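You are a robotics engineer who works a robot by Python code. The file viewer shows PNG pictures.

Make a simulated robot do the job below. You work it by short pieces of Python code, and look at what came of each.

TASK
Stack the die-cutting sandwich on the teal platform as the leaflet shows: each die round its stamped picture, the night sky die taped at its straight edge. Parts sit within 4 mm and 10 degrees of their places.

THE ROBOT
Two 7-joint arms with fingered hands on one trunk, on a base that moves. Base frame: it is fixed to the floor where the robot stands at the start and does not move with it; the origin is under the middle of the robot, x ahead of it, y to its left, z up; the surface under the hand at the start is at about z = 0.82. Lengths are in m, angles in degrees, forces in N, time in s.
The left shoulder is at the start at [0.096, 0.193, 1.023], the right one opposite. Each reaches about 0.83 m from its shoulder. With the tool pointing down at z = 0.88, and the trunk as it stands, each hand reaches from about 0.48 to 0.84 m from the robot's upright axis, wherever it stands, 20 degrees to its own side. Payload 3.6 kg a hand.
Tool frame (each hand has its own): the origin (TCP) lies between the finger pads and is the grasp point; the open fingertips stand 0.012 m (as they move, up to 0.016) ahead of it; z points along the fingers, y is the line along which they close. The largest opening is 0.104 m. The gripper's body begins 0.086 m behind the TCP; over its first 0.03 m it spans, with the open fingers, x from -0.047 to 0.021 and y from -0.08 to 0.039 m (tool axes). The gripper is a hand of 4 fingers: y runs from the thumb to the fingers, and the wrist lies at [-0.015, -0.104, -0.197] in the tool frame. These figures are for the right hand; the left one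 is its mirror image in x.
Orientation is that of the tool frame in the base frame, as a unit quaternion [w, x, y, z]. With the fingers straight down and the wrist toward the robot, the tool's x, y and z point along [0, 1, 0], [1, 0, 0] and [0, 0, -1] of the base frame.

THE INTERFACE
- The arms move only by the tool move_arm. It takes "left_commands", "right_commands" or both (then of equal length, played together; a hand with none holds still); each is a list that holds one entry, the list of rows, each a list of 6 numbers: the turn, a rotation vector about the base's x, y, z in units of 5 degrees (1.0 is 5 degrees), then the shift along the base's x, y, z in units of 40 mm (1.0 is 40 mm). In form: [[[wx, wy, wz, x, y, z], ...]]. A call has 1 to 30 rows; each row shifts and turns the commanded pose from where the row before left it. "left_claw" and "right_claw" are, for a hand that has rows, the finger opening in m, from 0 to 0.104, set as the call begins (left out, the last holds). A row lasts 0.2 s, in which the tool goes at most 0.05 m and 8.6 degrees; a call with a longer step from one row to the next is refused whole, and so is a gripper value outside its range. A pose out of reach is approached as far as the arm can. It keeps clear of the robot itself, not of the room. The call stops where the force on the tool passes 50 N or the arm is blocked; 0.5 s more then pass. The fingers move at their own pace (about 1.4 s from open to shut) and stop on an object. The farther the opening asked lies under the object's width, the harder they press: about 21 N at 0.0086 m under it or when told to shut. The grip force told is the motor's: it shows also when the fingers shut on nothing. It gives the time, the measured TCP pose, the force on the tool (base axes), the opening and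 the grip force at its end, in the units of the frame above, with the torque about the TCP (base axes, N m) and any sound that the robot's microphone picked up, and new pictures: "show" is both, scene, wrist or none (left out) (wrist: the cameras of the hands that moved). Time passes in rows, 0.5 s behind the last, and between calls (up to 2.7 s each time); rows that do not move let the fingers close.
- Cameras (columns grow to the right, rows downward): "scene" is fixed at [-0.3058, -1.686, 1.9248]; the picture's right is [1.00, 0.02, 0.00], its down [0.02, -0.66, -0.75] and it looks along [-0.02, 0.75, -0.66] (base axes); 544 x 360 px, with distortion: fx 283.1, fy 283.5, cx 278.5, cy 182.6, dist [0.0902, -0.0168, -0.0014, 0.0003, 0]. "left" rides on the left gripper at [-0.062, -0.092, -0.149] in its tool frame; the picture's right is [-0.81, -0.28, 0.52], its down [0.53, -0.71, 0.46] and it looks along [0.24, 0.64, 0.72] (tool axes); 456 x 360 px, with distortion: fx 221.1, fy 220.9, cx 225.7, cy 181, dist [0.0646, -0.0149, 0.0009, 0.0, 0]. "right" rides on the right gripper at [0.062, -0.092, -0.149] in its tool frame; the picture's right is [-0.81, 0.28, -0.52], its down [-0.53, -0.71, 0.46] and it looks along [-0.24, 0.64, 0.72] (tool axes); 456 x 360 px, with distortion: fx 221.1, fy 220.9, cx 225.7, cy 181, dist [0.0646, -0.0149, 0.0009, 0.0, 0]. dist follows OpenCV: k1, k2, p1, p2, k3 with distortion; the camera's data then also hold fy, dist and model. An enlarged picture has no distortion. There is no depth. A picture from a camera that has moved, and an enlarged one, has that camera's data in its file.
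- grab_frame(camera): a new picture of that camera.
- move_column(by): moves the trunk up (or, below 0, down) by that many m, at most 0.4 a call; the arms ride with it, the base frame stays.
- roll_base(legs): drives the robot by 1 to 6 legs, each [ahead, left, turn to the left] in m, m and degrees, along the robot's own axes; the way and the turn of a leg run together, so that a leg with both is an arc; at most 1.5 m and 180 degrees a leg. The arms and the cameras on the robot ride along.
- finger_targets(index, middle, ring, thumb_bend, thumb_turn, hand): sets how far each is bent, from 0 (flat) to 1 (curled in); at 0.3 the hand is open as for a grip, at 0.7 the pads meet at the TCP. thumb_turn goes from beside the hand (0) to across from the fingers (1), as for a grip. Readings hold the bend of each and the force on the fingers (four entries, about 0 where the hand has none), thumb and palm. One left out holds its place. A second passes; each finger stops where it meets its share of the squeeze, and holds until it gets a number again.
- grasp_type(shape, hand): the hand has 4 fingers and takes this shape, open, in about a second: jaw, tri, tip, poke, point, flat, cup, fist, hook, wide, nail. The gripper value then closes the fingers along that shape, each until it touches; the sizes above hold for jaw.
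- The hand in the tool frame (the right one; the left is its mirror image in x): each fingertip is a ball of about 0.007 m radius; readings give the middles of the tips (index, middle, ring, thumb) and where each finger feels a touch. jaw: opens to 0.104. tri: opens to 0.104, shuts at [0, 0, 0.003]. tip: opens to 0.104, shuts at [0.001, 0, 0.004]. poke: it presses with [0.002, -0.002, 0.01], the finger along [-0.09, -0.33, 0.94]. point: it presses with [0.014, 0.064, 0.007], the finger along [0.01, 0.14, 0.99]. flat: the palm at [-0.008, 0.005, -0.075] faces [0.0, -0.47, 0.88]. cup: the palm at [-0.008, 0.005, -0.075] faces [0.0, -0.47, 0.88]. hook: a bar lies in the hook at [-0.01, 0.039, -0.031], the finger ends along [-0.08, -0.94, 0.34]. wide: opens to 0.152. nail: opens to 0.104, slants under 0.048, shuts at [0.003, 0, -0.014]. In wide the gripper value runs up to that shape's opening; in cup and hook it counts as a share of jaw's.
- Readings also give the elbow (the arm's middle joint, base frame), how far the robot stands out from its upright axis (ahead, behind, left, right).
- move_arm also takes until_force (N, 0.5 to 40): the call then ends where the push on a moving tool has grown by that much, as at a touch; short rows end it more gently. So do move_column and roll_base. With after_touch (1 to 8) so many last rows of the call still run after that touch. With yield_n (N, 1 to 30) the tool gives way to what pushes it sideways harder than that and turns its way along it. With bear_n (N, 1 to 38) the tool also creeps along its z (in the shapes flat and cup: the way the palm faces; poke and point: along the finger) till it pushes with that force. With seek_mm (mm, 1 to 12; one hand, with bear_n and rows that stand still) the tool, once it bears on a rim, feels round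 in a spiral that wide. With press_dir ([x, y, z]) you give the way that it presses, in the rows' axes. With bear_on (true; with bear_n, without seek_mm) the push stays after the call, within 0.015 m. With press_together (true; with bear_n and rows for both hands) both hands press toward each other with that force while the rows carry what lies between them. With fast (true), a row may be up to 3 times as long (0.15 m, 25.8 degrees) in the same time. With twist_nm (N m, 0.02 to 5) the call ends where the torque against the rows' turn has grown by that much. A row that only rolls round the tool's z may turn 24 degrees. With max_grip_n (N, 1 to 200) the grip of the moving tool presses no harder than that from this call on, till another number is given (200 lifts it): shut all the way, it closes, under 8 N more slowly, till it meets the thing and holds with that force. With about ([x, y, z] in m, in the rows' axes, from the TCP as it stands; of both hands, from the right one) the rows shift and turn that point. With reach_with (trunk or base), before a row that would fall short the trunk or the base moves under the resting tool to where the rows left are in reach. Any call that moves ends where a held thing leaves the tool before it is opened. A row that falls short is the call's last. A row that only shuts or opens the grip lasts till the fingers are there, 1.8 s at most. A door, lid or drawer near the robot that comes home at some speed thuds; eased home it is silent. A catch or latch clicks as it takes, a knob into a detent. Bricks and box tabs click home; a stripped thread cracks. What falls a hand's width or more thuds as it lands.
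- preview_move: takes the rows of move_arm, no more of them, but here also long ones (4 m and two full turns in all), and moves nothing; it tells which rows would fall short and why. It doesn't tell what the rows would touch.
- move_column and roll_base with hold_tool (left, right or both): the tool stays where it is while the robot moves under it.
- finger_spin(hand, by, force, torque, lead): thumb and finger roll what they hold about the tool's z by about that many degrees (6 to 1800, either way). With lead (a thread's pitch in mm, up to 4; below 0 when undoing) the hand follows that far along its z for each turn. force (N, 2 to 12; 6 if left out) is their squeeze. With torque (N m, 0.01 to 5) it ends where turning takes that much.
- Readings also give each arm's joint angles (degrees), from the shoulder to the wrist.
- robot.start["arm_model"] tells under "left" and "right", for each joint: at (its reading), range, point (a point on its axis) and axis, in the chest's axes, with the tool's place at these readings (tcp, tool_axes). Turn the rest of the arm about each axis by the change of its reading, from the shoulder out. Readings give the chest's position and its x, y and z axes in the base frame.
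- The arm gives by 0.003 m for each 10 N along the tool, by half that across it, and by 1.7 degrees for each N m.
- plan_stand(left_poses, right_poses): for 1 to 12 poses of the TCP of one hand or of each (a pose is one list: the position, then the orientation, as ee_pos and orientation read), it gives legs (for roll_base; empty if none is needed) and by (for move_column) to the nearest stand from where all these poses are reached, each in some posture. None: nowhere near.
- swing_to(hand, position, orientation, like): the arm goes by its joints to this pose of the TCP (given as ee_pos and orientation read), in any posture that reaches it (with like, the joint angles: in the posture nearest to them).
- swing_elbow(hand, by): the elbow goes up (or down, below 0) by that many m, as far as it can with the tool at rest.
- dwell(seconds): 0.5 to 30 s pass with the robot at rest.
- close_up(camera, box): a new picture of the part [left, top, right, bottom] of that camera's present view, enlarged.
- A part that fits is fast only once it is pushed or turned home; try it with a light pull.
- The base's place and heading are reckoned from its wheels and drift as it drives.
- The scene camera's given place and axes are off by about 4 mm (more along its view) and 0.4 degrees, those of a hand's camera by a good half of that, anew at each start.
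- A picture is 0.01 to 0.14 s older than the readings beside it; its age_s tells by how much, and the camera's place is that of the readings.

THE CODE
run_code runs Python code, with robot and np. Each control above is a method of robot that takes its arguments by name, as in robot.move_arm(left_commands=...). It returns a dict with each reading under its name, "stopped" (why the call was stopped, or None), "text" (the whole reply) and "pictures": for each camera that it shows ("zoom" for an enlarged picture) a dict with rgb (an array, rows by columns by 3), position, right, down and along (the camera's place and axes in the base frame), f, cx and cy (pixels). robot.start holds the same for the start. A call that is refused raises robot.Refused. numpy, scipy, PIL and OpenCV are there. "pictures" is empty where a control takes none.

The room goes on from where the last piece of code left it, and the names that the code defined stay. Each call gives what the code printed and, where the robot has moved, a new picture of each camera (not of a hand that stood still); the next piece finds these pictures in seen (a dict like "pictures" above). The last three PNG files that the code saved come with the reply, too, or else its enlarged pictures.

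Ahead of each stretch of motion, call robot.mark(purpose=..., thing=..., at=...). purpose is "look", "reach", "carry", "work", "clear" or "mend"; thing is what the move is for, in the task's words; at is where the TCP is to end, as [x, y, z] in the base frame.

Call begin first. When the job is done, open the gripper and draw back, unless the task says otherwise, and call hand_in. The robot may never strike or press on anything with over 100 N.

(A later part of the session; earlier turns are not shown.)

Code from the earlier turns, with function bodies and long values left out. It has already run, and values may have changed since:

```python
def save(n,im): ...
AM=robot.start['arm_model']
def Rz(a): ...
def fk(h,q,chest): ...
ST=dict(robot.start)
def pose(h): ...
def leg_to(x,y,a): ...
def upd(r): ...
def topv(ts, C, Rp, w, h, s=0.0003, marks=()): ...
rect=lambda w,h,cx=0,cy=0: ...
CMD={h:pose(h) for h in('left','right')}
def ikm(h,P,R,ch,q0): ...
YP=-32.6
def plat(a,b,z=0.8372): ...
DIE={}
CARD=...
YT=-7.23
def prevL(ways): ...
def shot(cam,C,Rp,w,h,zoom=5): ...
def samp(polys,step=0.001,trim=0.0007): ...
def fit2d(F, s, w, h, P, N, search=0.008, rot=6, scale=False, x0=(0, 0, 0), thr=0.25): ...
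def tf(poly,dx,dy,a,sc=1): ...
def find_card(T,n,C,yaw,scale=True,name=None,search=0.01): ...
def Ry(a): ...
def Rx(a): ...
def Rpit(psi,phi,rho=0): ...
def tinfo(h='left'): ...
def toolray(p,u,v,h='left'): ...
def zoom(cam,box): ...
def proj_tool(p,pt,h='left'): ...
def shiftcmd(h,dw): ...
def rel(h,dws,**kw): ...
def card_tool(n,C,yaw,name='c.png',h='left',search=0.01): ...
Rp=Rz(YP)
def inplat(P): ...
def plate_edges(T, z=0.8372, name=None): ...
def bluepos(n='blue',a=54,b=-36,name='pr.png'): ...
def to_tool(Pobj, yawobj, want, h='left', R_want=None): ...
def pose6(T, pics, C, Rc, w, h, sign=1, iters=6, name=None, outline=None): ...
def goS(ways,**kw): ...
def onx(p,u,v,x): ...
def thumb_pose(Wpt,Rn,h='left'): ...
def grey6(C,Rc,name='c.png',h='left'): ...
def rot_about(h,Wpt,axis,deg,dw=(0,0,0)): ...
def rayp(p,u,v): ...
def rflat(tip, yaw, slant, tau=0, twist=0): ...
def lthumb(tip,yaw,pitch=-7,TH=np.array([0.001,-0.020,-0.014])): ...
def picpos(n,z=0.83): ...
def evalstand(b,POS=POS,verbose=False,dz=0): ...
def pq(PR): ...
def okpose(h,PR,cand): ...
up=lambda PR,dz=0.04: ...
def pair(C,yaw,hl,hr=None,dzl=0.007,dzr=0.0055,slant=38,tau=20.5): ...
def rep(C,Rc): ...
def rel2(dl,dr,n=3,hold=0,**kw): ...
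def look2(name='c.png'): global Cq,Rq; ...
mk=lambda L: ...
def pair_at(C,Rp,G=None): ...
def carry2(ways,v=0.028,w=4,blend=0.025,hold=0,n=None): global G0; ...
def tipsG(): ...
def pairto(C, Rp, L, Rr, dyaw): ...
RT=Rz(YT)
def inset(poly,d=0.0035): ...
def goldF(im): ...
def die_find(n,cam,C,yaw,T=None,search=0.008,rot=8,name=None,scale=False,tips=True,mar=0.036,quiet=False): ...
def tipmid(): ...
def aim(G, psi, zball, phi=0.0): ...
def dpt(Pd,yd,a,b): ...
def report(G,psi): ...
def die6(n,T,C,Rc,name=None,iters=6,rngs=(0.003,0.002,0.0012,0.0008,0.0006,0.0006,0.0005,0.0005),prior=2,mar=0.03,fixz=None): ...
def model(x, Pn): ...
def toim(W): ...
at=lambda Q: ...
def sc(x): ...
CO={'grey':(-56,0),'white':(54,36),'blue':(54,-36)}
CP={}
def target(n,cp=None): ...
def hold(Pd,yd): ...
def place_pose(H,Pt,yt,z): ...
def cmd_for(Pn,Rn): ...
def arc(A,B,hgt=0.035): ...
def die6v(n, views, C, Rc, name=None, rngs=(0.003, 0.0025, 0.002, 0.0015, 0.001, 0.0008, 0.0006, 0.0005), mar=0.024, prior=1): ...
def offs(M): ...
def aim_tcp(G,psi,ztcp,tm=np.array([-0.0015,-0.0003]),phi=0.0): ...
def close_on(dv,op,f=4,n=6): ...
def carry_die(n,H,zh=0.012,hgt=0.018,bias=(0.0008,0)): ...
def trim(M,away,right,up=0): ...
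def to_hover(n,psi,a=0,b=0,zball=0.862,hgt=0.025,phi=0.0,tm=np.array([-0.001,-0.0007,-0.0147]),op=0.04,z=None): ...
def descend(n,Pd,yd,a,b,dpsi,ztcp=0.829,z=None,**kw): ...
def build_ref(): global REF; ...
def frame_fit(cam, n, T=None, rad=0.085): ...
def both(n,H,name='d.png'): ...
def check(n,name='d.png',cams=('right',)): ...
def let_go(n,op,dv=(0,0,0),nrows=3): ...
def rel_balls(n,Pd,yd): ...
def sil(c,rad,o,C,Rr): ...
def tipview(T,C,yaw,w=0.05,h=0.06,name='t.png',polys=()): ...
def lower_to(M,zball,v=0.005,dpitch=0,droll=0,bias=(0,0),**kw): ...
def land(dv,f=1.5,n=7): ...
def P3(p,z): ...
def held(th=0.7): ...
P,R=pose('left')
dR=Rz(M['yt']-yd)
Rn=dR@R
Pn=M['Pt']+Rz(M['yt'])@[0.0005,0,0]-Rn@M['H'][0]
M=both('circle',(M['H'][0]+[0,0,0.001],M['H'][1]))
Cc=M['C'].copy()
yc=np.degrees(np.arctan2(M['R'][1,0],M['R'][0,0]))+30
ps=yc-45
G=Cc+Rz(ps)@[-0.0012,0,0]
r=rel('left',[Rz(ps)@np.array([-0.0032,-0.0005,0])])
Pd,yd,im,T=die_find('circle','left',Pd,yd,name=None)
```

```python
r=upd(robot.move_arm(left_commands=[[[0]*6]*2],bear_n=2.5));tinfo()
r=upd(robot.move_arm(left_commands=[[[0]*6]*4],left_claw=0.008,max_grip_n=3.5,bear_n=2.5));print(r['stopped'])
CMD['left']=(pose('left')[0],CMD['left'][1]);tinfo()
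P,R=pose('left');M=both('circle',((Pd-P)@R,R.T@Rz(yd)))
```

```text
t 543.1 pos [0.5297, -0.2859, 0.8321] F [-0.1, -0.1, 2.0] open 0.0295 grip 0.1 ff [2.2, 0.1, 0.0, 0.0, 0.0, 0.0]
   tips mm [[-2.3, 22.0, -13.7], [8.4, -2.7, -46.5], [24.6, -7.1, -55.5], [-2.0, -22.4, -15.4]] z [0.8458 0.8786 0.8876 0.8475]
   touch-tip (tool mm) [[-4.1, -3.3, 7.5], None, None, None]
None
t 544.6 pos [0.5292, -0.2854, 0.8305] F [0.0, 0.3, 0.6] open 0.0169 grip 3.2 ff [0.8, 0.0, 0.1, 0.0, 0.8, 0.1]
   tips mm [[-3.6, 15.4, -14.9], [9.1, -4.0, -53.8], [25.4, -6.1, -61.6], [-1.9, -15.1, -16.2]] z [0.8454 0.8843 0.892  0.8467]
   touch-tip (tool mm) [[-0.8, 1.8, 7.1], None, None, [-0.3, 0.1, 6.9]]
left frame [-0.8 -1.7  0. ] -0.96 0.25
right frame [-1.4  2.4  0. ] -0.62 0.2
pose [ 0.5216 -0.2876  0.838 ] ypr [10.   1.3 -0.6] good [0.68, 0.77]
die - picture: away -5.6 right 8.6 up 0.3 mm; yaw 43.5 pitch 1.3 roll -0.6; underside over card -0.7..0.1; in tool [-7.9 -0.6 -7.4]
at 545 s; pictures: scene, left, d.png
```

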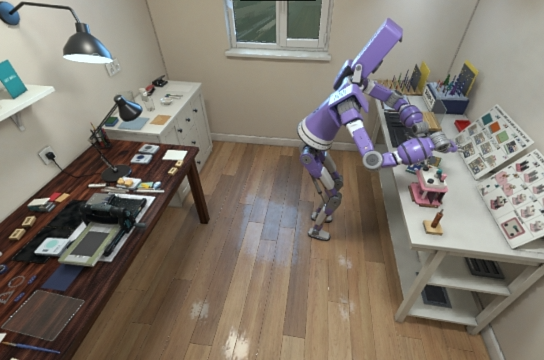

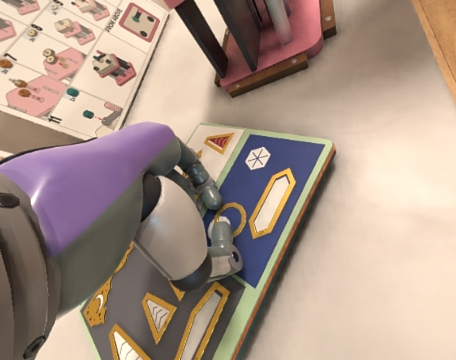

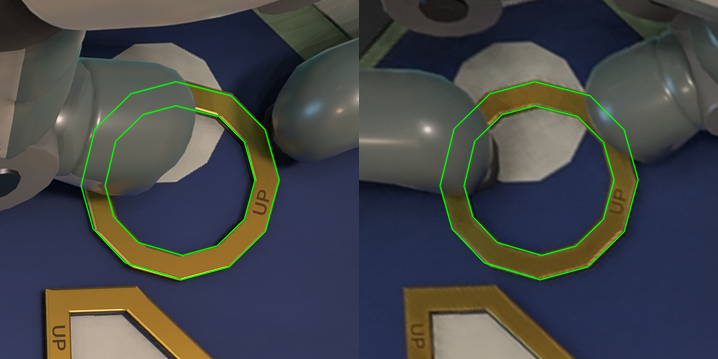

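```python
r=rel('left',[[0,0,0.004]]);CMD['left']=(pose('left')[0],CMD['left'][1]) if r['stopped'] else CMD['left']
r=rel('left',[[0,0,0.008],[0,0,0.008]]);tinfo()
TP=shot('right',plat(0,0,0.8372),Rp,0.27,0.2,zoom=6);print(plate_edges(TP,name='pe.png'))
for n in CO:
    Pr,yr,_=find_card(TP,n,*CP[n],scale=False,search=0.006);print(inplat(Pr))
```

```text
STOPPED stopped in row 1 (left hand): the held thing left the tool; the commanded pose is now the measured one
t 546.4 pos [0.5274, -0.2861, 0.8493] F [-0.3, -0.2, 0.1] open 0.0086 grip 0.0 ff [0.1, 0.0, 0.0, 0.0, 0.0, 0.0]
   tips mm [[-3.5, 10.9, -13.5], [8.4, -3.8, -47.7], [25.1, -7.5, -55.2], [-1.9, -12.8, -15.2]] z [0.8628 0.897  0.9045 0.8645]
   touch-tip (tool mm) [None, None, None, None]
{'near': (-78.2, 79, -0.58), 'far': (75.6, 76, -0.52)}
grey found [ 0.5931 -0.2268  0.8377] yaw -28.57 scale 1.0000 good 0.08
[-60.1  -4.2   0.5]
white found [ 0.5651 -0.3432  0.8377] yaw -30.28 scale 1.0000 good 0.44
[53.  34.9  0.5]
blue found [ 0.5032 -0.3004  0.8377] yaw -32.58 scale 1.0000 good 0.73
[ 50.3 -40.4   0.5]
at 546 s; pictures: scene, left, pe.png
```

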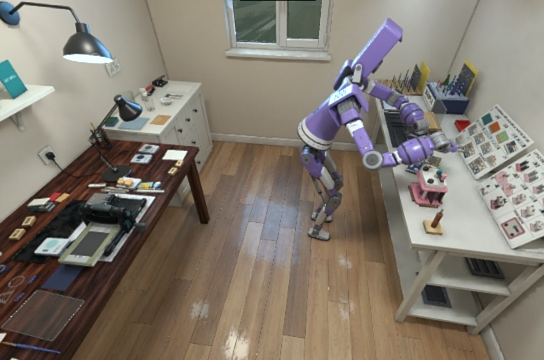

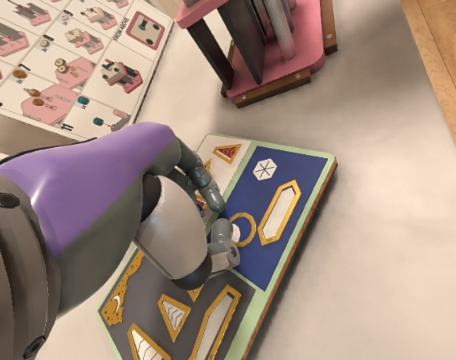

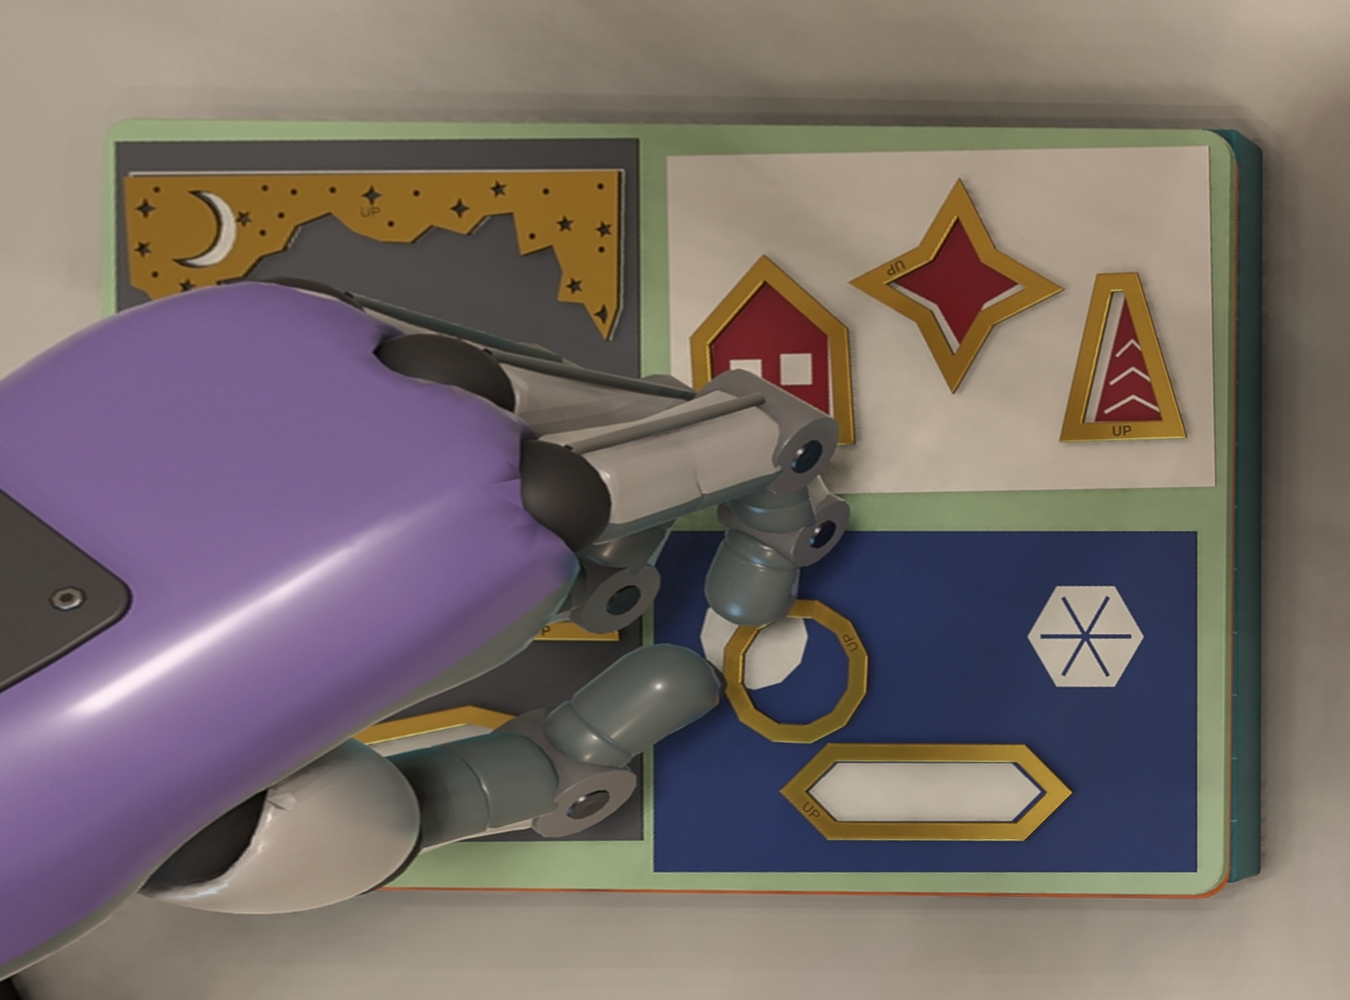

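```python
Cb=np.array([0.745,-0.075,0.83])
TB=shot('right',Cb,RT,0.16,0.16,zoom=6)
ims=[topv(TB,np.r_[Cb[:2],z],RT,0.14,0.14,0.0002) for z in (0.8284,0.855)]
save('b.png',np.hstack(ims))
TB2=shot('left',Cb,RT,0.16,0.16,zoom=6) if False else None
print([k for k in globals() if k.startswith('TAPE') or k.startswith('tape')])
```

```text
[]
at 546 s; pictures: b.png
```

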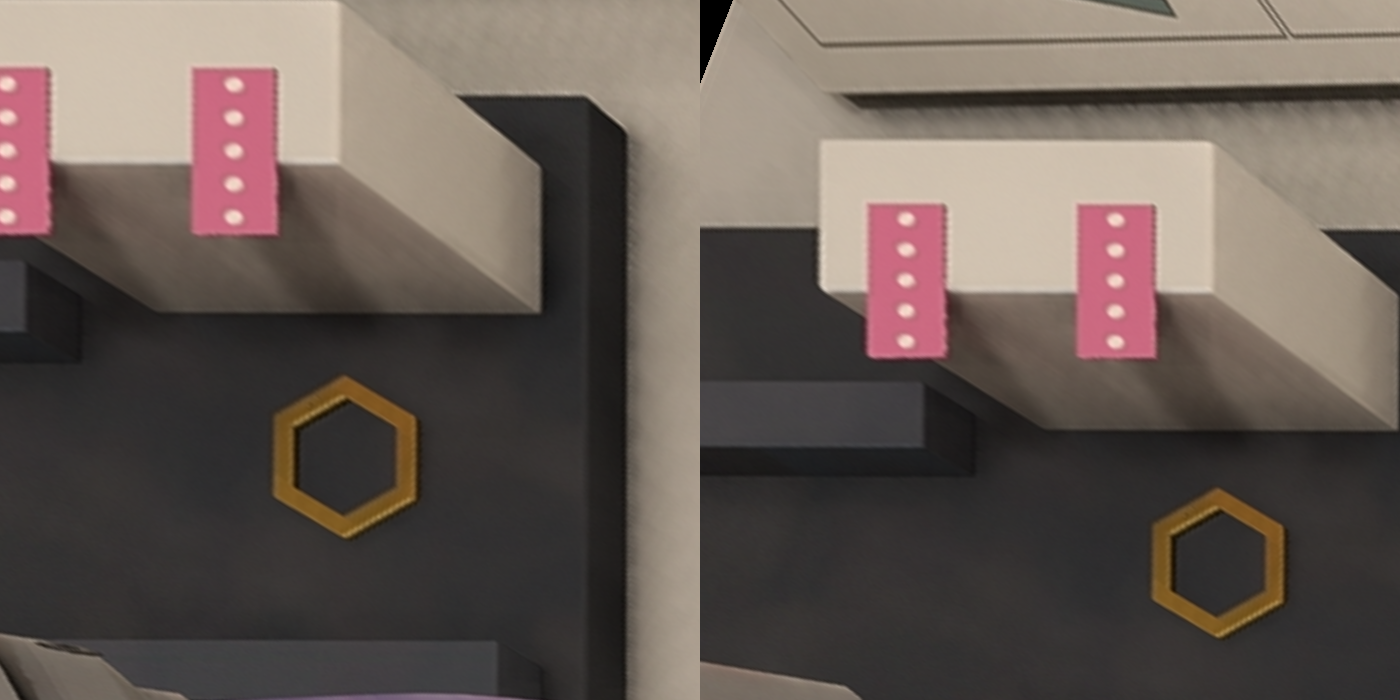

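```python
chest=(np.array(ST['chest position']),np.array(ST['chest axes']).T)
qL=np.array(ST['left_joint angles']);qR=np.array(ST['right_joint angles'])
sg=np.array([1,1,1,1,1,1,1]);print(qL,qR);print(AM['right']['range'])
print('shoulders',np.round(fk('left',qL,chest)[2][1],3),np.round(fk('right',qR,chest)[2][1],3))
HX=np.array([0.7225,-0.072,0.822]);T1=np.array([0.757,-0.05,0.855]);T2=np.array([0.752,-0.092,0.855])
def best(h,P_,ps,ch,phi=0,rho=0):
    out=[]
    for q0 in ((qL if h=='left' else qR),np.array(AM[h]['at'],float)):
        q,e,m,pts=ikm(h,P_,Rpit(ps,phi,rho),ch,q0);out.append((m.min() if e<0.002 else -e*1000,m.argmin()+1))
    v,j=max(out);return '%.0f/j%d'%(v,j)
for dx,dy,dz in((0,0,0),(0,0,-0.1),(0.04,0,-0.05),(0.07,0,-0.05),(0.07,0.05,-0.05),(0.07,-0.05,-0.05)):
    ch=(chest[0]+[dx,dy,dz],chest[1]);print((dx,dy,dz))
    for h in('left','right'):
        print('  ',h,'hex',[best(h,HX,ps,ch) for ps in(-97,83)],'t1',[best(h,T1,ps,ch) for ps in(-97,83)],'t2',[best(h,T2,ps,ch) for ps in(-97,83)],
          'place',[best(h,P3(p,0.834),-32.6,ch) for p in(target('hex')[0],target('circle')[0],plat(-70,61),plat(-30,61))])
print({k:ST[k] for k in ST if 'stand' in k or 'out' in k})
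```

```text
[ 90.6  18.6 -86.6  83.   62.  -46.7  10.6] [ 62.2  48.5 -15.4  94.8  82.9 -75.1  -4.7]
[[-66.0, 170.0], [-23.0, 147.0], [-147.0, 147.0], [2.0, 144.0], [-164.0, 164.0], [-115.0, 115.0], [-172.0, 172.0]]
shoulders [0.127 0.077 1.212] [ 0.046 -0.299  1.212]
(0, 0, 0)
   left hex ['-51/j4', '-49/j4'] t1 ['-75/j4', '-62/j4'] t2 ['-73/j4', '-74/j4'] place ['26/j2', '36/j2', '32/j2', '28/j2']
   right hex ['-262/j2', '-127/j4'] t1 ['-252/j2', '-159/j2'] t2 ['-224/j2', '-143/j4'] place ['22/j6', '21/j5', '29/j2', '33/j2']
(0, 0, -0.1)
   left hex ['-31/j4', '-25/j4'] t1 ['-58/j4', '-46/j4'] t2 ['-56/j4', '-59/j6'] place ['29/j2', '37/j6', '36/j2', '32/j2']
   right hex ['-223/j2', '-102/j4'] t1 ['-298/j2', '-140/j2'] t2 ['-257/j2', '-124/j4'] place ['27/j4', '31/j6', '34/j2', '38/j5']
(0.04, 0, -0.05)
   left hex ['14/j4', '16/j4'] t1 ['-26/j4', '-16/j4'] t2 ['-25/j4', '-26/j4'] place ['28/j2', '35/j6', '38/j2', '34/j2']
   right hex ['-280/j2', '-70/j4'] t1 ['-253/j2', '-107/j2'] t2 ['-178/j2', '-90/j4'] place ['18/j5', '25/j5', '33/j5', '30/j5']
(0.07, 0, -0.05)
   left hex ['36/j6', '4/j6'] t1 ['23/j4', '8/j6'] t2 ['25/j4', '10/j4'] place ['27/j2', '32/j6', '40/j2', '35/j2']
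   right hex ['-249/j2', '-37/j2'] t1 ['-309/j2', '-72/j2'] t2 ['-254/j2', '-58/j4'] place ['15/j4', '23/j5', '32/j5', '28/j5']
(0.07, 0.05, -0.05)
   left hex ['38/j6', '11/j6'] t1 ['13/j4', '-10/j4'] t2 ['9/j4', '-26/j2'] place ['18/j2', '29/j2', '31/j2', '26/j2']
   right hex ['-207/j2', '-30/j4'] t1 ['-146/j2', '-62/j4'] t2 ['-118/j2', '-51/j4'] place ['16/j4', '19/j5', '29/j5', '26/j5']
(0.07, -0.05, -0.05)
   left hex ['34/j6', '2/j6'] t1 ['23/j4', '5/j6'] t2 ['30/j4', '5/j6'] place ['27/j6', '30/j4', '46/j6', '44/j6']
   right hex ['-293/j2', '-49/j2'] t1 ['-373/j2', '-96/j2'] t2 ['-319/j2', '-69/j2'] place ['16/j4', '26/j6', '33/j2', '31/j5']
{'stands out': [0.662, 0.26, 0.329, 0.497], "left joints allow a turn about the tool's z of": [70.0, -130.0], "right joints allow a turn about the tool's z of": [190.0, -80.0]}
at 546 s; pictures: none, as the robot has not moved
```

```python
print({k:ST[k] for k in ST if 'base' in k or 'heading' in k or 'robot' in k})
B0=np.array([0.0263,-0.0965]);a0=-12.3
def ch_for(x,y,a,dz):
    dR=Rz(a-a0);return (np.r_[x,y,0]+dR@(chest[0]-np.r_[B0,0])+[0,0,dz],dR@chest[1])
def mg(h,P_,R_,ch,q0):
    q,e,m,pts=ikm(h,P_,R_,ch,q0);return (m.min() if e<0.002 else -e*1000)
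qa=np.array(AM['left']['at'],float);res=[]
for x in(0.08,0.10,0.12):
  for y in(-0.13,-0.0965,-0.06):
    for a in(-22,-12.3,-2):
      for dz in(0,-0.06):
        ch=ch_for(x,y,a,dz)
        v=[mg('left',HX,Rpit(83,0),ch,qa),mg('left',T1,Rpit(-97,0),ch,qL),mg('left',T2,Rpit(-97,0),ch,qL),mg('left',P3(target('hex')[0],0.834),Rpit(-32.6,0),ch,qL),mg('right',*pose('right'),ch,qR)]
        res.append((round(min(v)),x,y,a,dz,np.round(v).tolist()))
for r_ in sorted(res,reverse=True)[:10]: print(r_)
```

```text
{'robot x, y, heading': [0.0263, -0.0965, -12.3]}
(10, 0.08, -0.06, -22, 0, [10.0, 21.0, 22.0, 31.0, 45.0])
(8, 0.12, -0.06, -12.3, 0, [8.0, 33.0, 32.0, 19.0, 37.0])
(7, 0.08, -0.0965, -22, 0, [7.0, 24.0, 28.0, 31.0, 45.0])
(6, 0.08, -0.13, -22, 0, [6.0, 23.0, 30.0, 31.0, 40.0])
(5, 0.12, -0.0965, -12.3, 0, [5.0, 35.0, 37.0, 26.0, 31.0])
(5, 0.1, -0.06, -12.3, -0.06, [5.0, 27.0, 25.0, 21.0, 41.0])
(5, 0.1, -0.06, -22, 0, [5.0, 37.0, 39.0, 30.0, 46.0])
(4, 0.12, -0.13, -12.3, 0, [4.0, 33.0, 36.0, 29.0, 25.0])
(3, 0.1, -0.0965, -22, 0, [3.0, 35.0, 37.0, 29.0, 41.0])
(3, 0.1, -0.13, -22, 0, [3.0, 33.0, 36.0, 28.0, 36.0])
at 546 s; pictures: none, as the robot has not moved
```

```python
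res=[]
for x in(0.06,0.075,0.09):
  for y in(-0.0965,-0.05,0.0):
    for a in(-32,-22):
      for dz in(0,-0.04):
        ch=ch_for(x,y,a,dz)
        v=[mg('left',HX,Rpit(80,0),ch,qa),mg('left',T1,Rpit(-97,0),ch,qL),mg('left',T2,Rpit(-97,0),ch,qL),mg('left',P3(target('hex')[0],0.834),Rpit(-35,0),ch,qL),mg('left',P3(plat(-70,61),0.834),Rpit(-33,0),ch,qL),mg('right',*pose('right'),ch,qR)]
        res.append((round(min(v)),x,y,a,dz,np.round(v).tolist()))
for r_ in sorted(res,reverse=True)[:8]: print(r_)
_,x,y,a,dz,_=max(res);q,e,m,pts=ikm('left',HX,Rpit(80,0),ch_for(x,y,a,dz),qa);print(np.round(q),np.round(m),np.round(pts[[1,3,5]],2))
```

```text
(14, 0.06, 0.0, -32, 0, [14.0, 23.0, 19.0, 33.0, 47.0, 37.0])
(9, 0.09, 0.0, -22, 0, [9.0, 25.0, 18.0, 20.0, 34.0, 40.0])
(8, 0.09, 0.0, -22, -0.04, [8.0, 35.0, 31.0, 21.0, 36.0, 37.0])
(8, 0.09, -0.05, -22, 0, [8.0, 32.0, 32.0, 29.0, 43.0, 45.0])
(8, 0.075, 0.0, -32, 0, [8.0, 38.0, 36.0, 33.0, 48.0, 38.0])
(8, 0.075, -0.0965, -22, 0, [8.0, 12.0, 20.0, 34.0, 50.0, 46.0])
(8, 0.06, -0.05, -32, 0, [8.0, 29.0, 30.0, 34.0, 51.0, 42.0])
(7, 0.06, -0.0965, -32, 0, [7.0, 29.0, 34.0, 33.0, 52.0, 46.0])
[  87.   10.  -54.   28.   21. -101.  124.] [ 83.  33.  93.  26. 143.  14.  48.] [[ 0.21  0.13  1.21]
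 [ 0.47  0.01  1.09]
 [ 0.69 -0.17  1.02]]
at 546 s; pictures: none, as the robot has not moved
```

```python
robot.mark(purpose="reach",thing="hexagon die",at=[0.722,-0.072,0.822])
A=CMD['left']
r=goS([(A[0]+[0.005,0.01,0.035],A[1]),(np.array([0.62,-0.13,0.91]),Rpit(-10,0))],v=0.035,left_claw=0.030)
Pb={h:pose(h) for h in CMD}
r=upd(robot.roll_base(legs=[leg_to(0.058,-0.015,-32)],hold_tool='both'));print(r['stopped'],ST['robot x, y, heading'],ST['clock'])
for h in CMD:
    CMD[h]=pose(h);print(h,np.round((CMD[h][0]-Pb[h][0])*1000,1),ST[h+'_joint angles'])
TP=shot('right',plat(0,0,0.8372),Rp,0.27,0.2,zoom=6);print(plate_edges(TP,name='pe.png'))
```

```text
left rows 12 err mm [-2.7  0.1 -1.1] deg [-0.13  0.34  0.43]
None [0.0577, -0.0145, -31.5] 552.7
left [ 1.7  2.2 -0.2] [86.5, 48.7, -75.2, 111.4, 34.1, -85.6, 83.7]
right [3.5 3.2 0.1] [83.1, 27.1, -28.4, 66.7, 82.4, -82.4, -23.9]
{'left': (-115.6, 46, 0.37), 'near': (-75.8, 103, -0.53), 'far': (77.4, 86, -0.44)}
at 553 s; pictures: scene, left, pe.png
```

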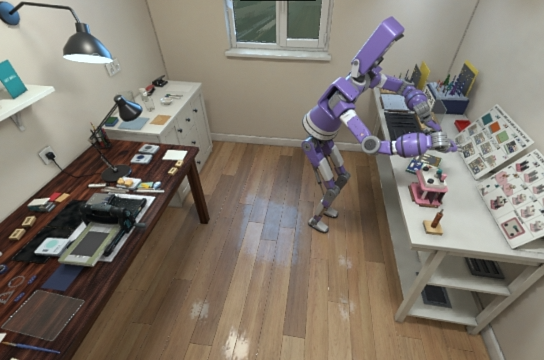

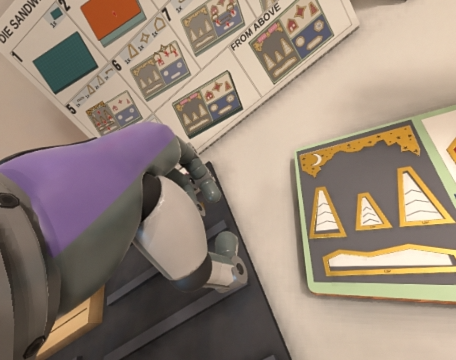

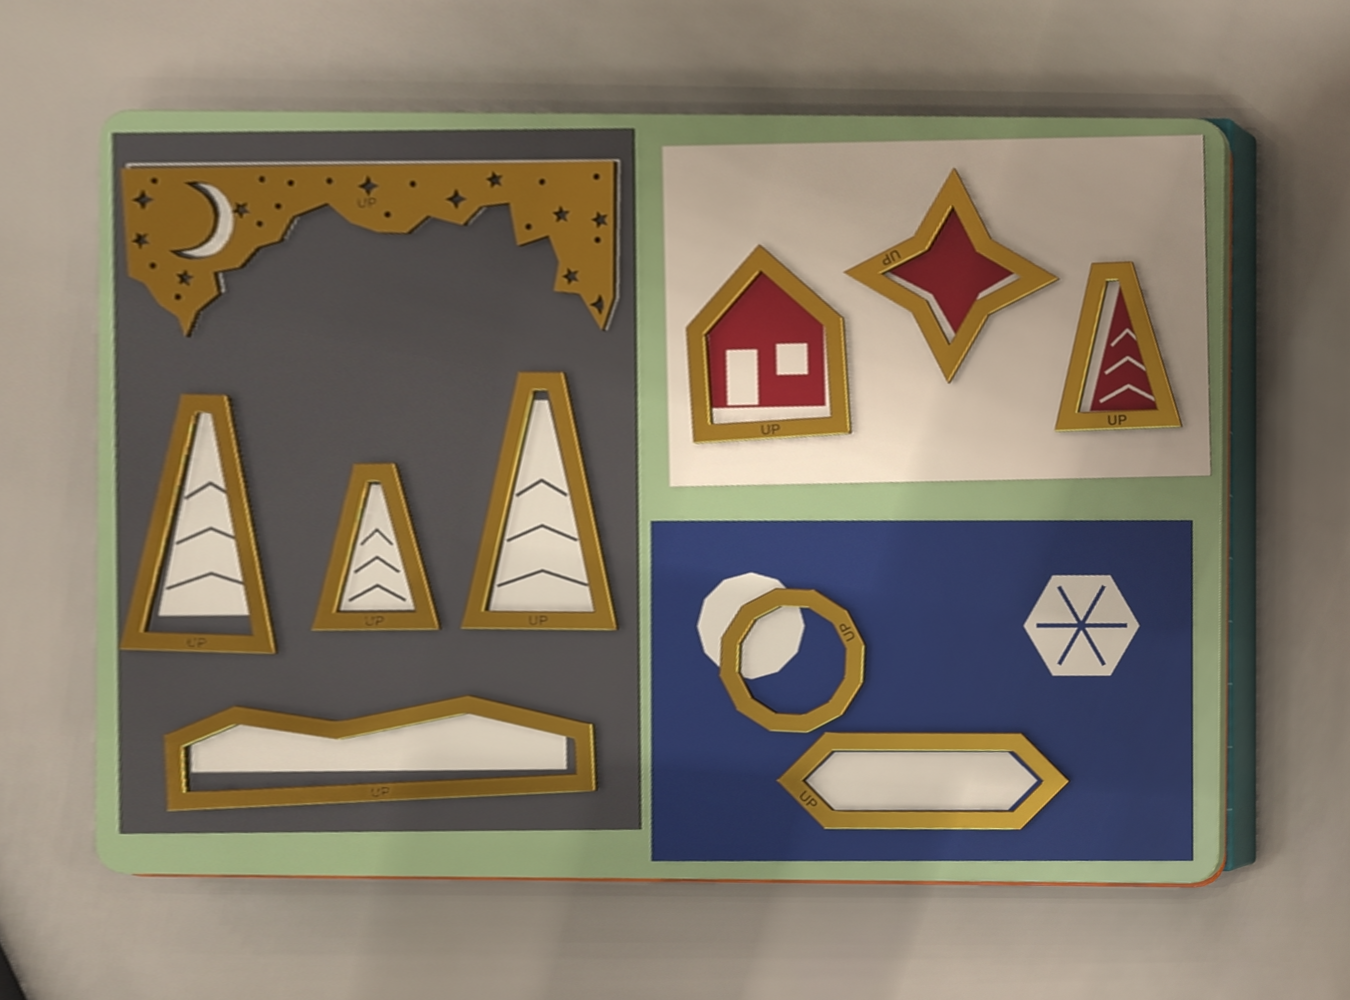

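```python
def remeasure(T=None):
    T=T or shot('right',plat(0,0,0.8372),Rp,0.27,0.2,zoom=6)
    for n in CO:
        c=CARD[n];w=c['w']+0.03;h=c['h']+0.03;s=0.0002;C,y=CP[n]
        im=topv(T,C,Rz(y),w,h,s);F=np.log(im[...,1]+8.0);F[goldF(im)>0.3]=np.log(70)
        P1,N1=samp([rect(c['w'],c['h'])]);N1=N1*(1 if n=='white' else -1)
        if n=='white': F=np.log(im[...,2]+8.0)
        dx,dy,a,sc,q=fit2d(F,s,w,h,P1,N1,search=0.006,rot=3,thr=0.2)
        CP[n]=(C+Rz(y)@[dy,-dx,0],y+a);print(n,inplat(CP[n][0])[:2],round(y+a-YP,2),round(q,2))
    build_ref();return T
remeasure(TP)
Ch=np.array([0.7235,-0.0715,0.8284])
Pd,yd,im,T=die_find('hex','right',Ch,YT,name='d.png',tips=False)
A=CMD['left'];Hh=(np.r_[Pd[:2],0.872],Rpit(80,0))
prevL([(np.array([0.69,-0.09,0.90]),Rpit(45,0)),Hh,(np.r_[Pd[:2],0.822],Rpit(80,0))]);
```

```text
grey [-59.2   3.8] 0.52 1.0
white [52.5 37.9] 1.24 1.0
blue [ 49.6 -38. ] 0.08 1.0
hex right found [ 0.7242 -0.0731  0.8284] yaw -6.82 scale 1.0000 good 0.49
every row is in reach
at 553 s; pictures: scene, d.png
```

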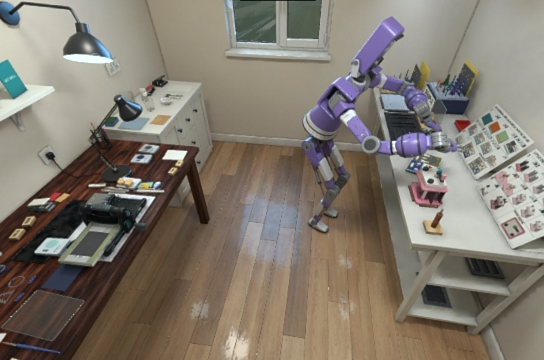

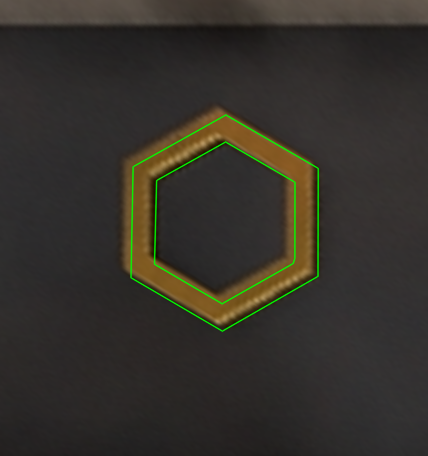

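```python
Ch=Pd+[0.0005,0.0008,0]
R_=Rpit(80.5,-1.0);Pn=np.r_[Ch[:2],0]-R_@[-0.002,0.0008,0];Pn[2]=0.862
r=goS([(np.array([0.69,-0.09,0.90]),Rpit(45,0)),(np.r_[Pn[:2]-[0.004,0],0.88],R_),(Pn,R_)],v=0.03,blend=0.015)
print(ST['left_joint angles'])
Pd,yd,im,T=die_find('hex','left',Ch,YT,name='d.png');tinfo()
TBl=shot('left',np.array([0.755,-0.07,0.86]),RT,0.10,0.06,zoom=6);TBr=shot('right',np.array([0.755,-0.07,0.86]),RT,0.10,0.06,zoom=6)
save('b.png',np.hstack([topv(T_,np.array([0.755,-0.07,0.86]),RT,0.11,0.07,0.00015) for T_ in(TBl,TBr)]))
```

```text
left rows 16 err mm [-0.8 -0.5 -0.8] deg [ 0.05  0.19 -0.02]
[90.2, 18.0, -64.0, 41.6, 32.6, -109.4, 128.1]
hex left found [ 0.7179 -0.0702  0.8284] yaw -8.15 scale 1.0000 good 0.30
t 556.5 pos [0.7217, -0.0733, 0.8612] F [0.5, -0.3, 0.6] open 0.0294 grip 0.1 ff [0.0, 0.0, 0.1, 0.0, 0.0, 0.0]
   tips mm [[-2.5, 22.8, -13.5], [8.9, -3.3, -47.1], [25.1, -7.5, -55.2], [-1.3, -22.6, -15.5]] z [0.8751 0.9083 0.9163 0.8763]
   touch-tip (tool mm) [None, None, None, None]
at 557 s; pictures: scene, left, d.png, b.png
```

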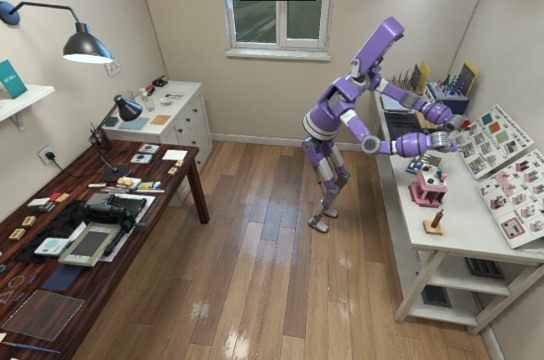

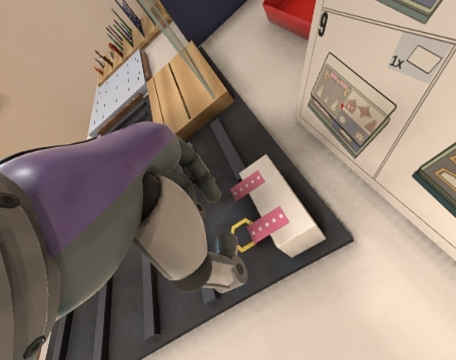

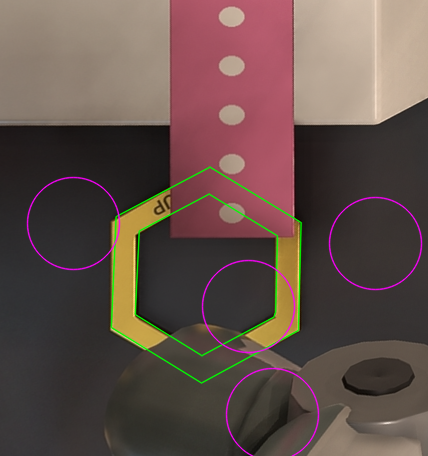

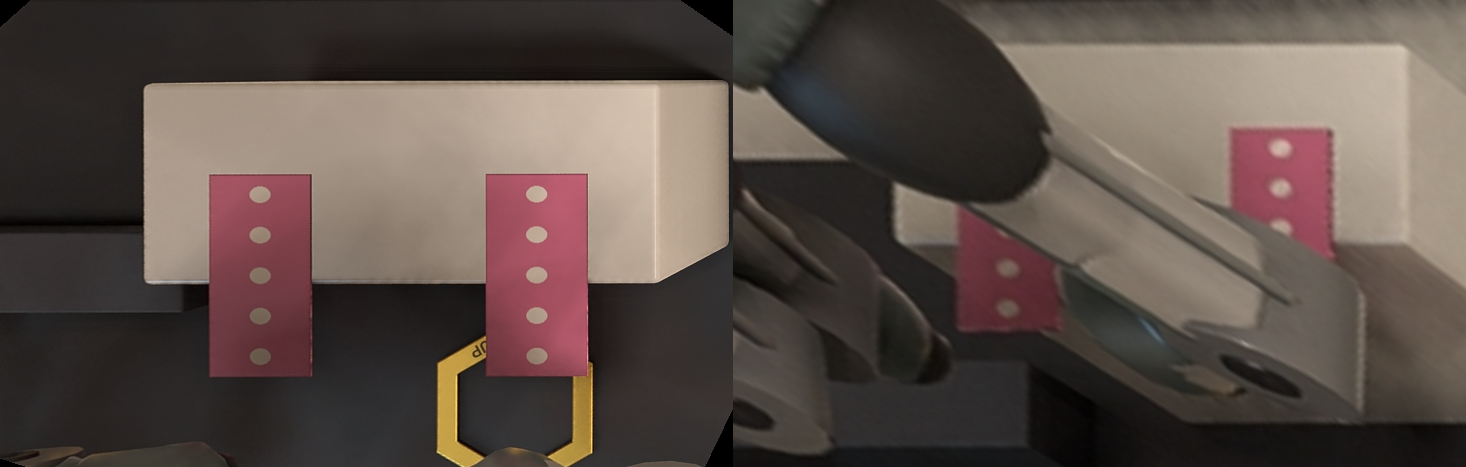

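```python
yd=YT;ps=yd+90;G=Pd+Rz(ps)@[-0.0012,0,0]
w1=aim_tcp(G,ps-2,0.858,tm=np.array([-0.0025,0.0]),phi=-1.2);w2=aim_tcp(G,ps-2,0.8262,tm=np.array([-0.0025,0.0]),phi=-1.2)
r=goS([w1,w2],v=0.009,blend=0.003,hold=1)
Pd,yd,im,T=die_find('hex','left',Pd,YT,name=None);q=rel_balls('hex',Pd,ps);tinfo();print(ST['left_joint angles'])
tipview(T,Pd,ps,0.05,0.07,polys=[tf(DIE['hex']['poly'],0,0,yd-ps,1)]);
```

```text
left rows 7 err mm [-2.3  1.1 -0.5] deg [-0.1   0.42 -0.3 ]
hex left found [ 0.7195 -0.0708  0.8284] yaw -6.54 scale 1.0000 good 0.51
index at right -2.3 away 23.4 z 0.8404; thumb right -5.3 away -22.0 z 0.8416
t 558.2 pos [0.7139, -0.0692, 0.8265] F [-0.2, 0.4, 1.2] open 0.0294 grip 0.0 ff [0.0, 0.0, 0.0, 0.1, 0.1, 0.1]
   tips mm [[-2.5, 22.8, -13.5], [8.9, -3.3, -47.1], [25.1, -7.5, -55.2], [-1.3, -22.6, -15.5]] z [0.8404 0.8736 0.8816 0.8416]
   touch-tip (tool mm) [None, None, None, None]
[87.1, 16.9, -63.9, 39.2, 31.5, -105.6, 129.2]
at 558 s; pictures: scene, left, t.png
```

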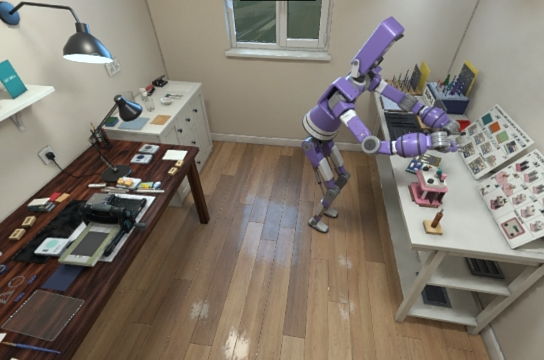

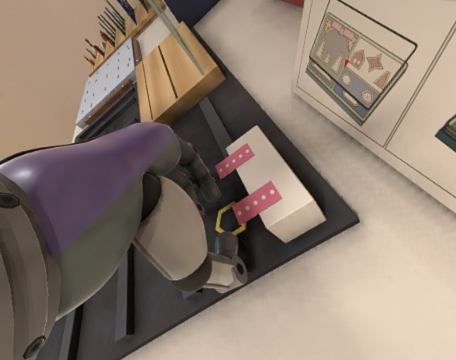

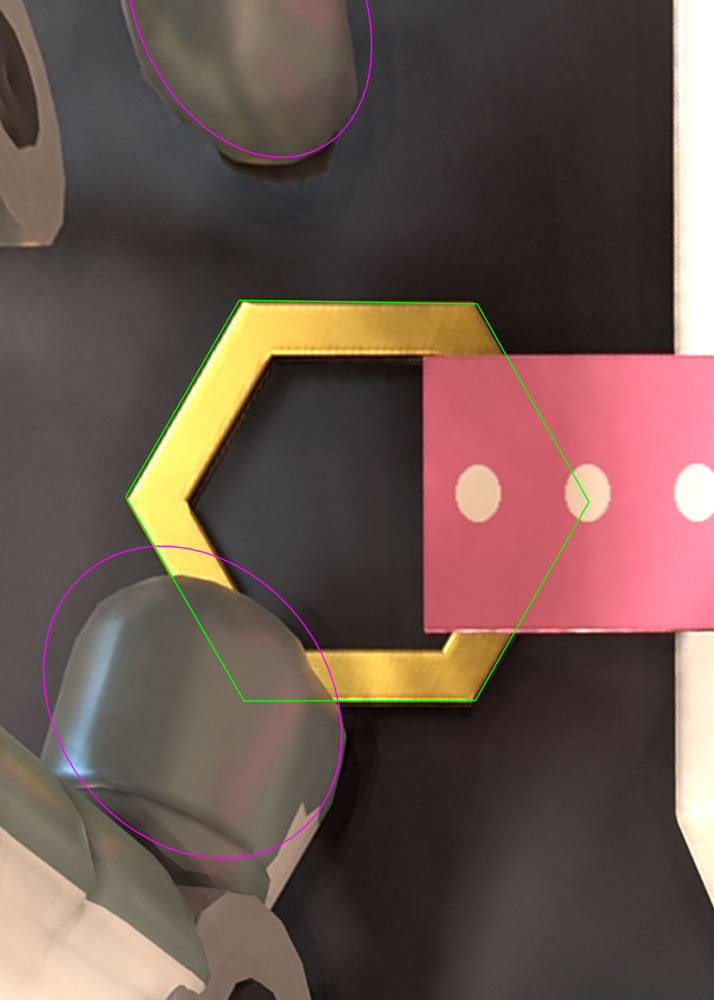

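```python
r=rel('left',[Rz(ps)@np.array([-0.0005,-0.0032,-0.0008])])
land([0,0,-0.0008],f=2.5,n=8)
Pd,yd,im,T=die_find('hex','left',Pd,YT,name=None);q=rel_balls('hex',Pd,ps)
tipview(T,Pd,ps,0.05,0.07,polys=[tf(DIE['hex']['poly'],0,0,yd-ps,1)]);
```

```text
stopped in row 9 (left hand): the force on the tool changed by as much as was asked; the commanded pose now lies on the row's line, as far along as the tool got
t 561.3 pos [0.7191, -0.0715, 0.8224] F [-0.3, -0.6, 0.8] open 0.0298 grip 0.0 ff [0.3, 0.1, 0.0, 0.1, 0.3, 0.0]
   tips mm [[-2.2, 22.2, -13.6], [8.9, -3.3, -47.1], [25.1, -7.5, -55.2], [-1.3, -22.6, -15.5]] z [0.8364 0.8695 0.8775 0.8375]
   touch-tip (tool mm) [[-3.0, -4.2, 7.9], None, None, None]
hex left found [ 0.7194 -0.0702  0.8284] yaw -6.25 scale 1.0000 good 0.47
index at right 3.0 away 20.5 z 0.8364; thumb right 0.3 away -24.2 z 0.8375
at 561 s; pictures: scene, left, t.png
```

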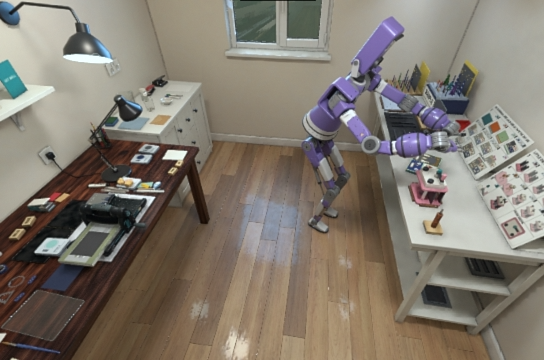

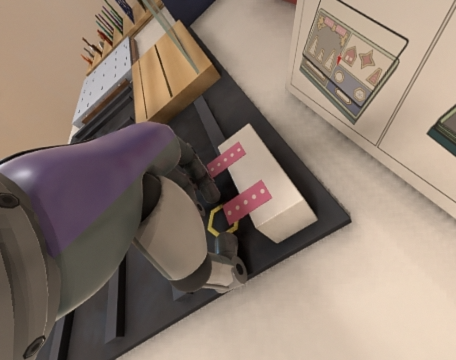

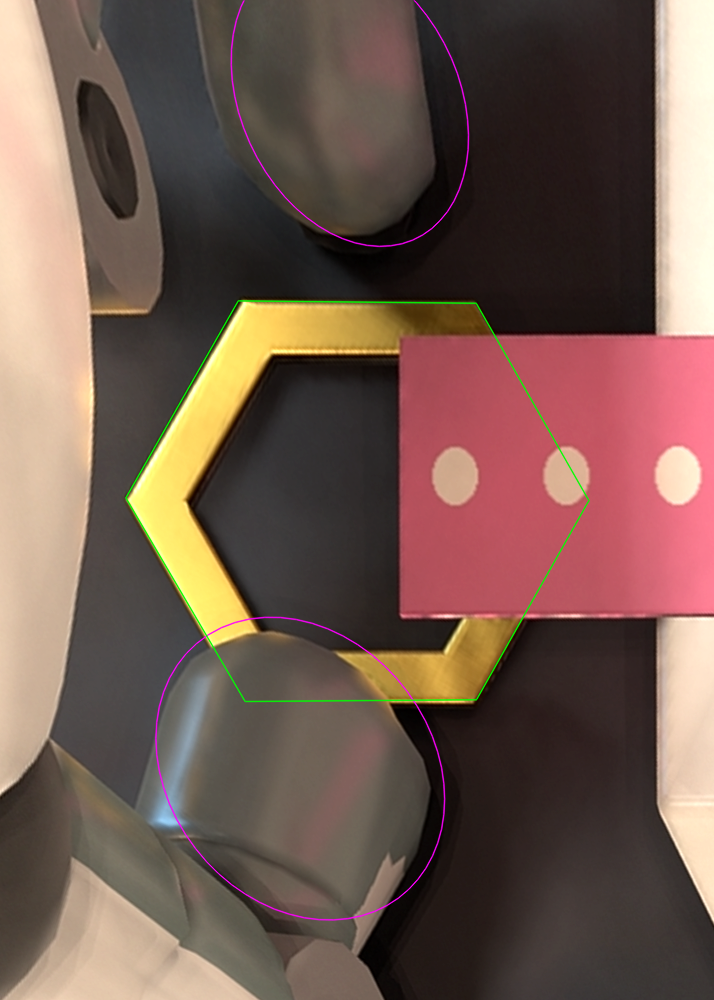

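```python
r=upd(robot.move_arm(left_commands=[[[0]*6]*2],bear_n=3));tinfo()
r=upd(robot.move_arm(left_commands=[[[0]*6]*2],left_claw=0.0,max_grip_n=5,bear_n=3));print(r['stopped'])
CMD['left']=(pose('left')[0],CMD['left'][1]);tinfo()
Pd,yd,im,T=die_find('hex','left',Pd,yd,name=None);q=rel_balls('hex',Pd,ps)
tipview(T,Pd,ps,0.05,0.07,polys=[tf(DIE['hex']['poly'],0,0,yd-ps,1)]);H=hold(Pd,yd)
```

```text
t 562.0 pos [0.7191, -0.0716, 0.822] F [-0.6, 0.3, 4.7] open 0.0297 grip 0.1 ff [1.8, 0.0, 0.0, 0.0, 2.1, 0.0]
   tips mm [[-2.2, 22.2, -13.6], [8.9, -3.3, -47.1], [25.1, -7.5, -55.2], [-1.3, -22.6, -15.5]] z [0.836  0.869  0.8771 0.8371]
   touch-tip (tool mm) [[-3.9, -4.8, 8.0], None, None, [0.7, -1.3, 8.4]]
None
t 562.9 pos [0.719, -0.0718, 0.8219] F [-0.6, -1.0, 2.6] open 0.0236 grip 4.4 ff [5.5, 0.1, 0.0, 0.0, 4.9, 0.0]
   tips mm [[-2.9, 18.4, -13.7], [8.7, -2.4, -48.7], [24.7, -6.8, -57.2], [-2.7, -19.5, -15.6]] z [0.8359 0.8706 0.879  0.8371]
   touch-tip (tool mm) [[3.0, -4.2, 5.6], None, None, [3.1, 3.7, 7.3]]
hex left found [ 0.7196 -0.0708  0.8284] yaw -5.67 scale 1.0000 good 0.41
index at right 3.2 away 17.0 z 0.8359; thumb right 1.5 away -20.9 z 0.8371
at 563 s; pictures: scene, left, t.png
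```

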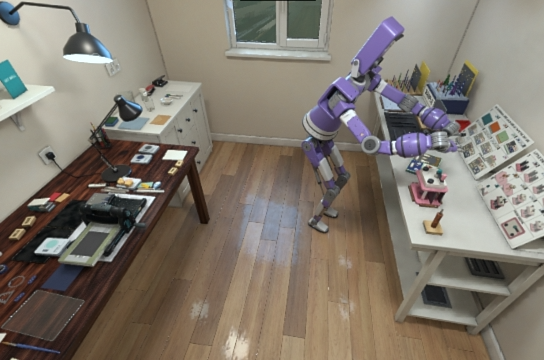

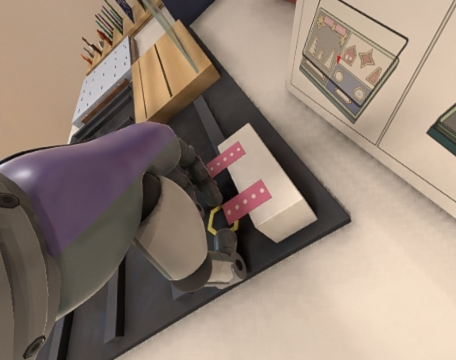

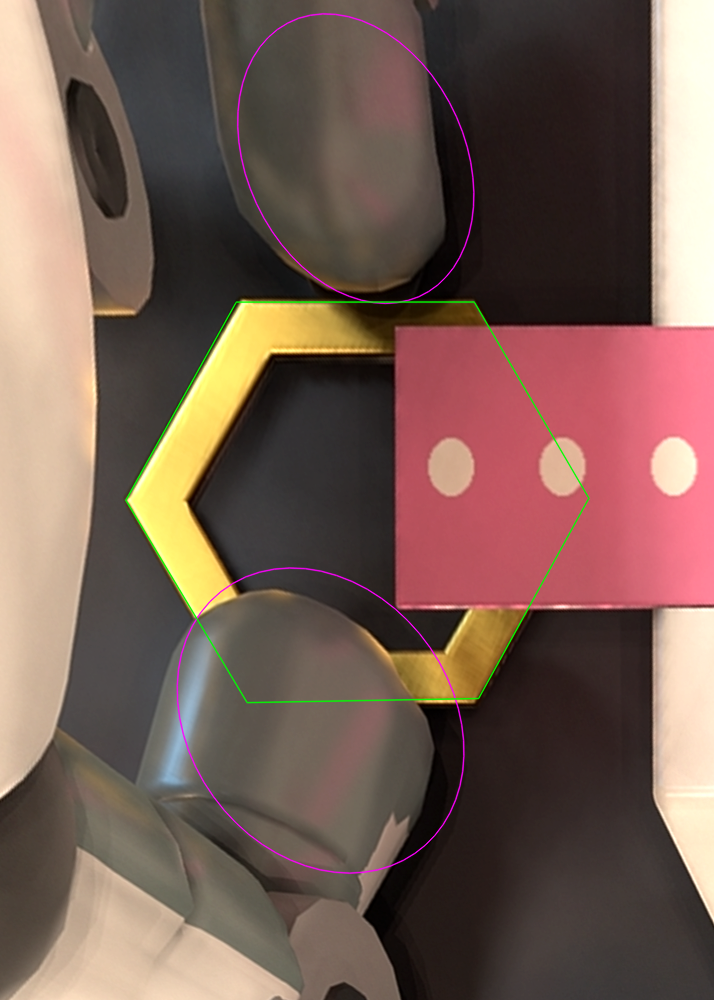

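```python
robot.mark(purpose="carry",thing="hexagon die",at=np.round(target('hex')[0]-[0,0,0.004],3).tolist())
r=rel('left',[[0,0,0.008]]);tinfo()
P,R=pose('left');C1=P+R@H[0];T=shot('left',C1,Rz(yd),0.07,0.07,zoom=6)
tipview(T,C1,ps,0.05,0.07,polys=[tf(DIE['hex']['poly'],0,0,yd-ps,1)]);
```

```text
t 563.5 pos [0.7191, -0.0714, 0.8272] F [-0.8, 0.5, 0.6] open 0.0218 grip 4.8 ff [4.6, 0.1, 0.0, 0.1, 4.6, 0.0]
   tips mm [[-1.7, 17.8, -12.9], [9.2, -2.6, -55.1], [24.2, -6.2, -63.7], [-2.1, -19.8, -14.6]] z [0.8404 0.8823 0.8908 0.8414]
   touch-tip (tool mm) [[3.6, -5.0, 5.7], None, None, [3.6, 5.8, 7.1]]
at 563 s; pictures: scene, left, t.png
```

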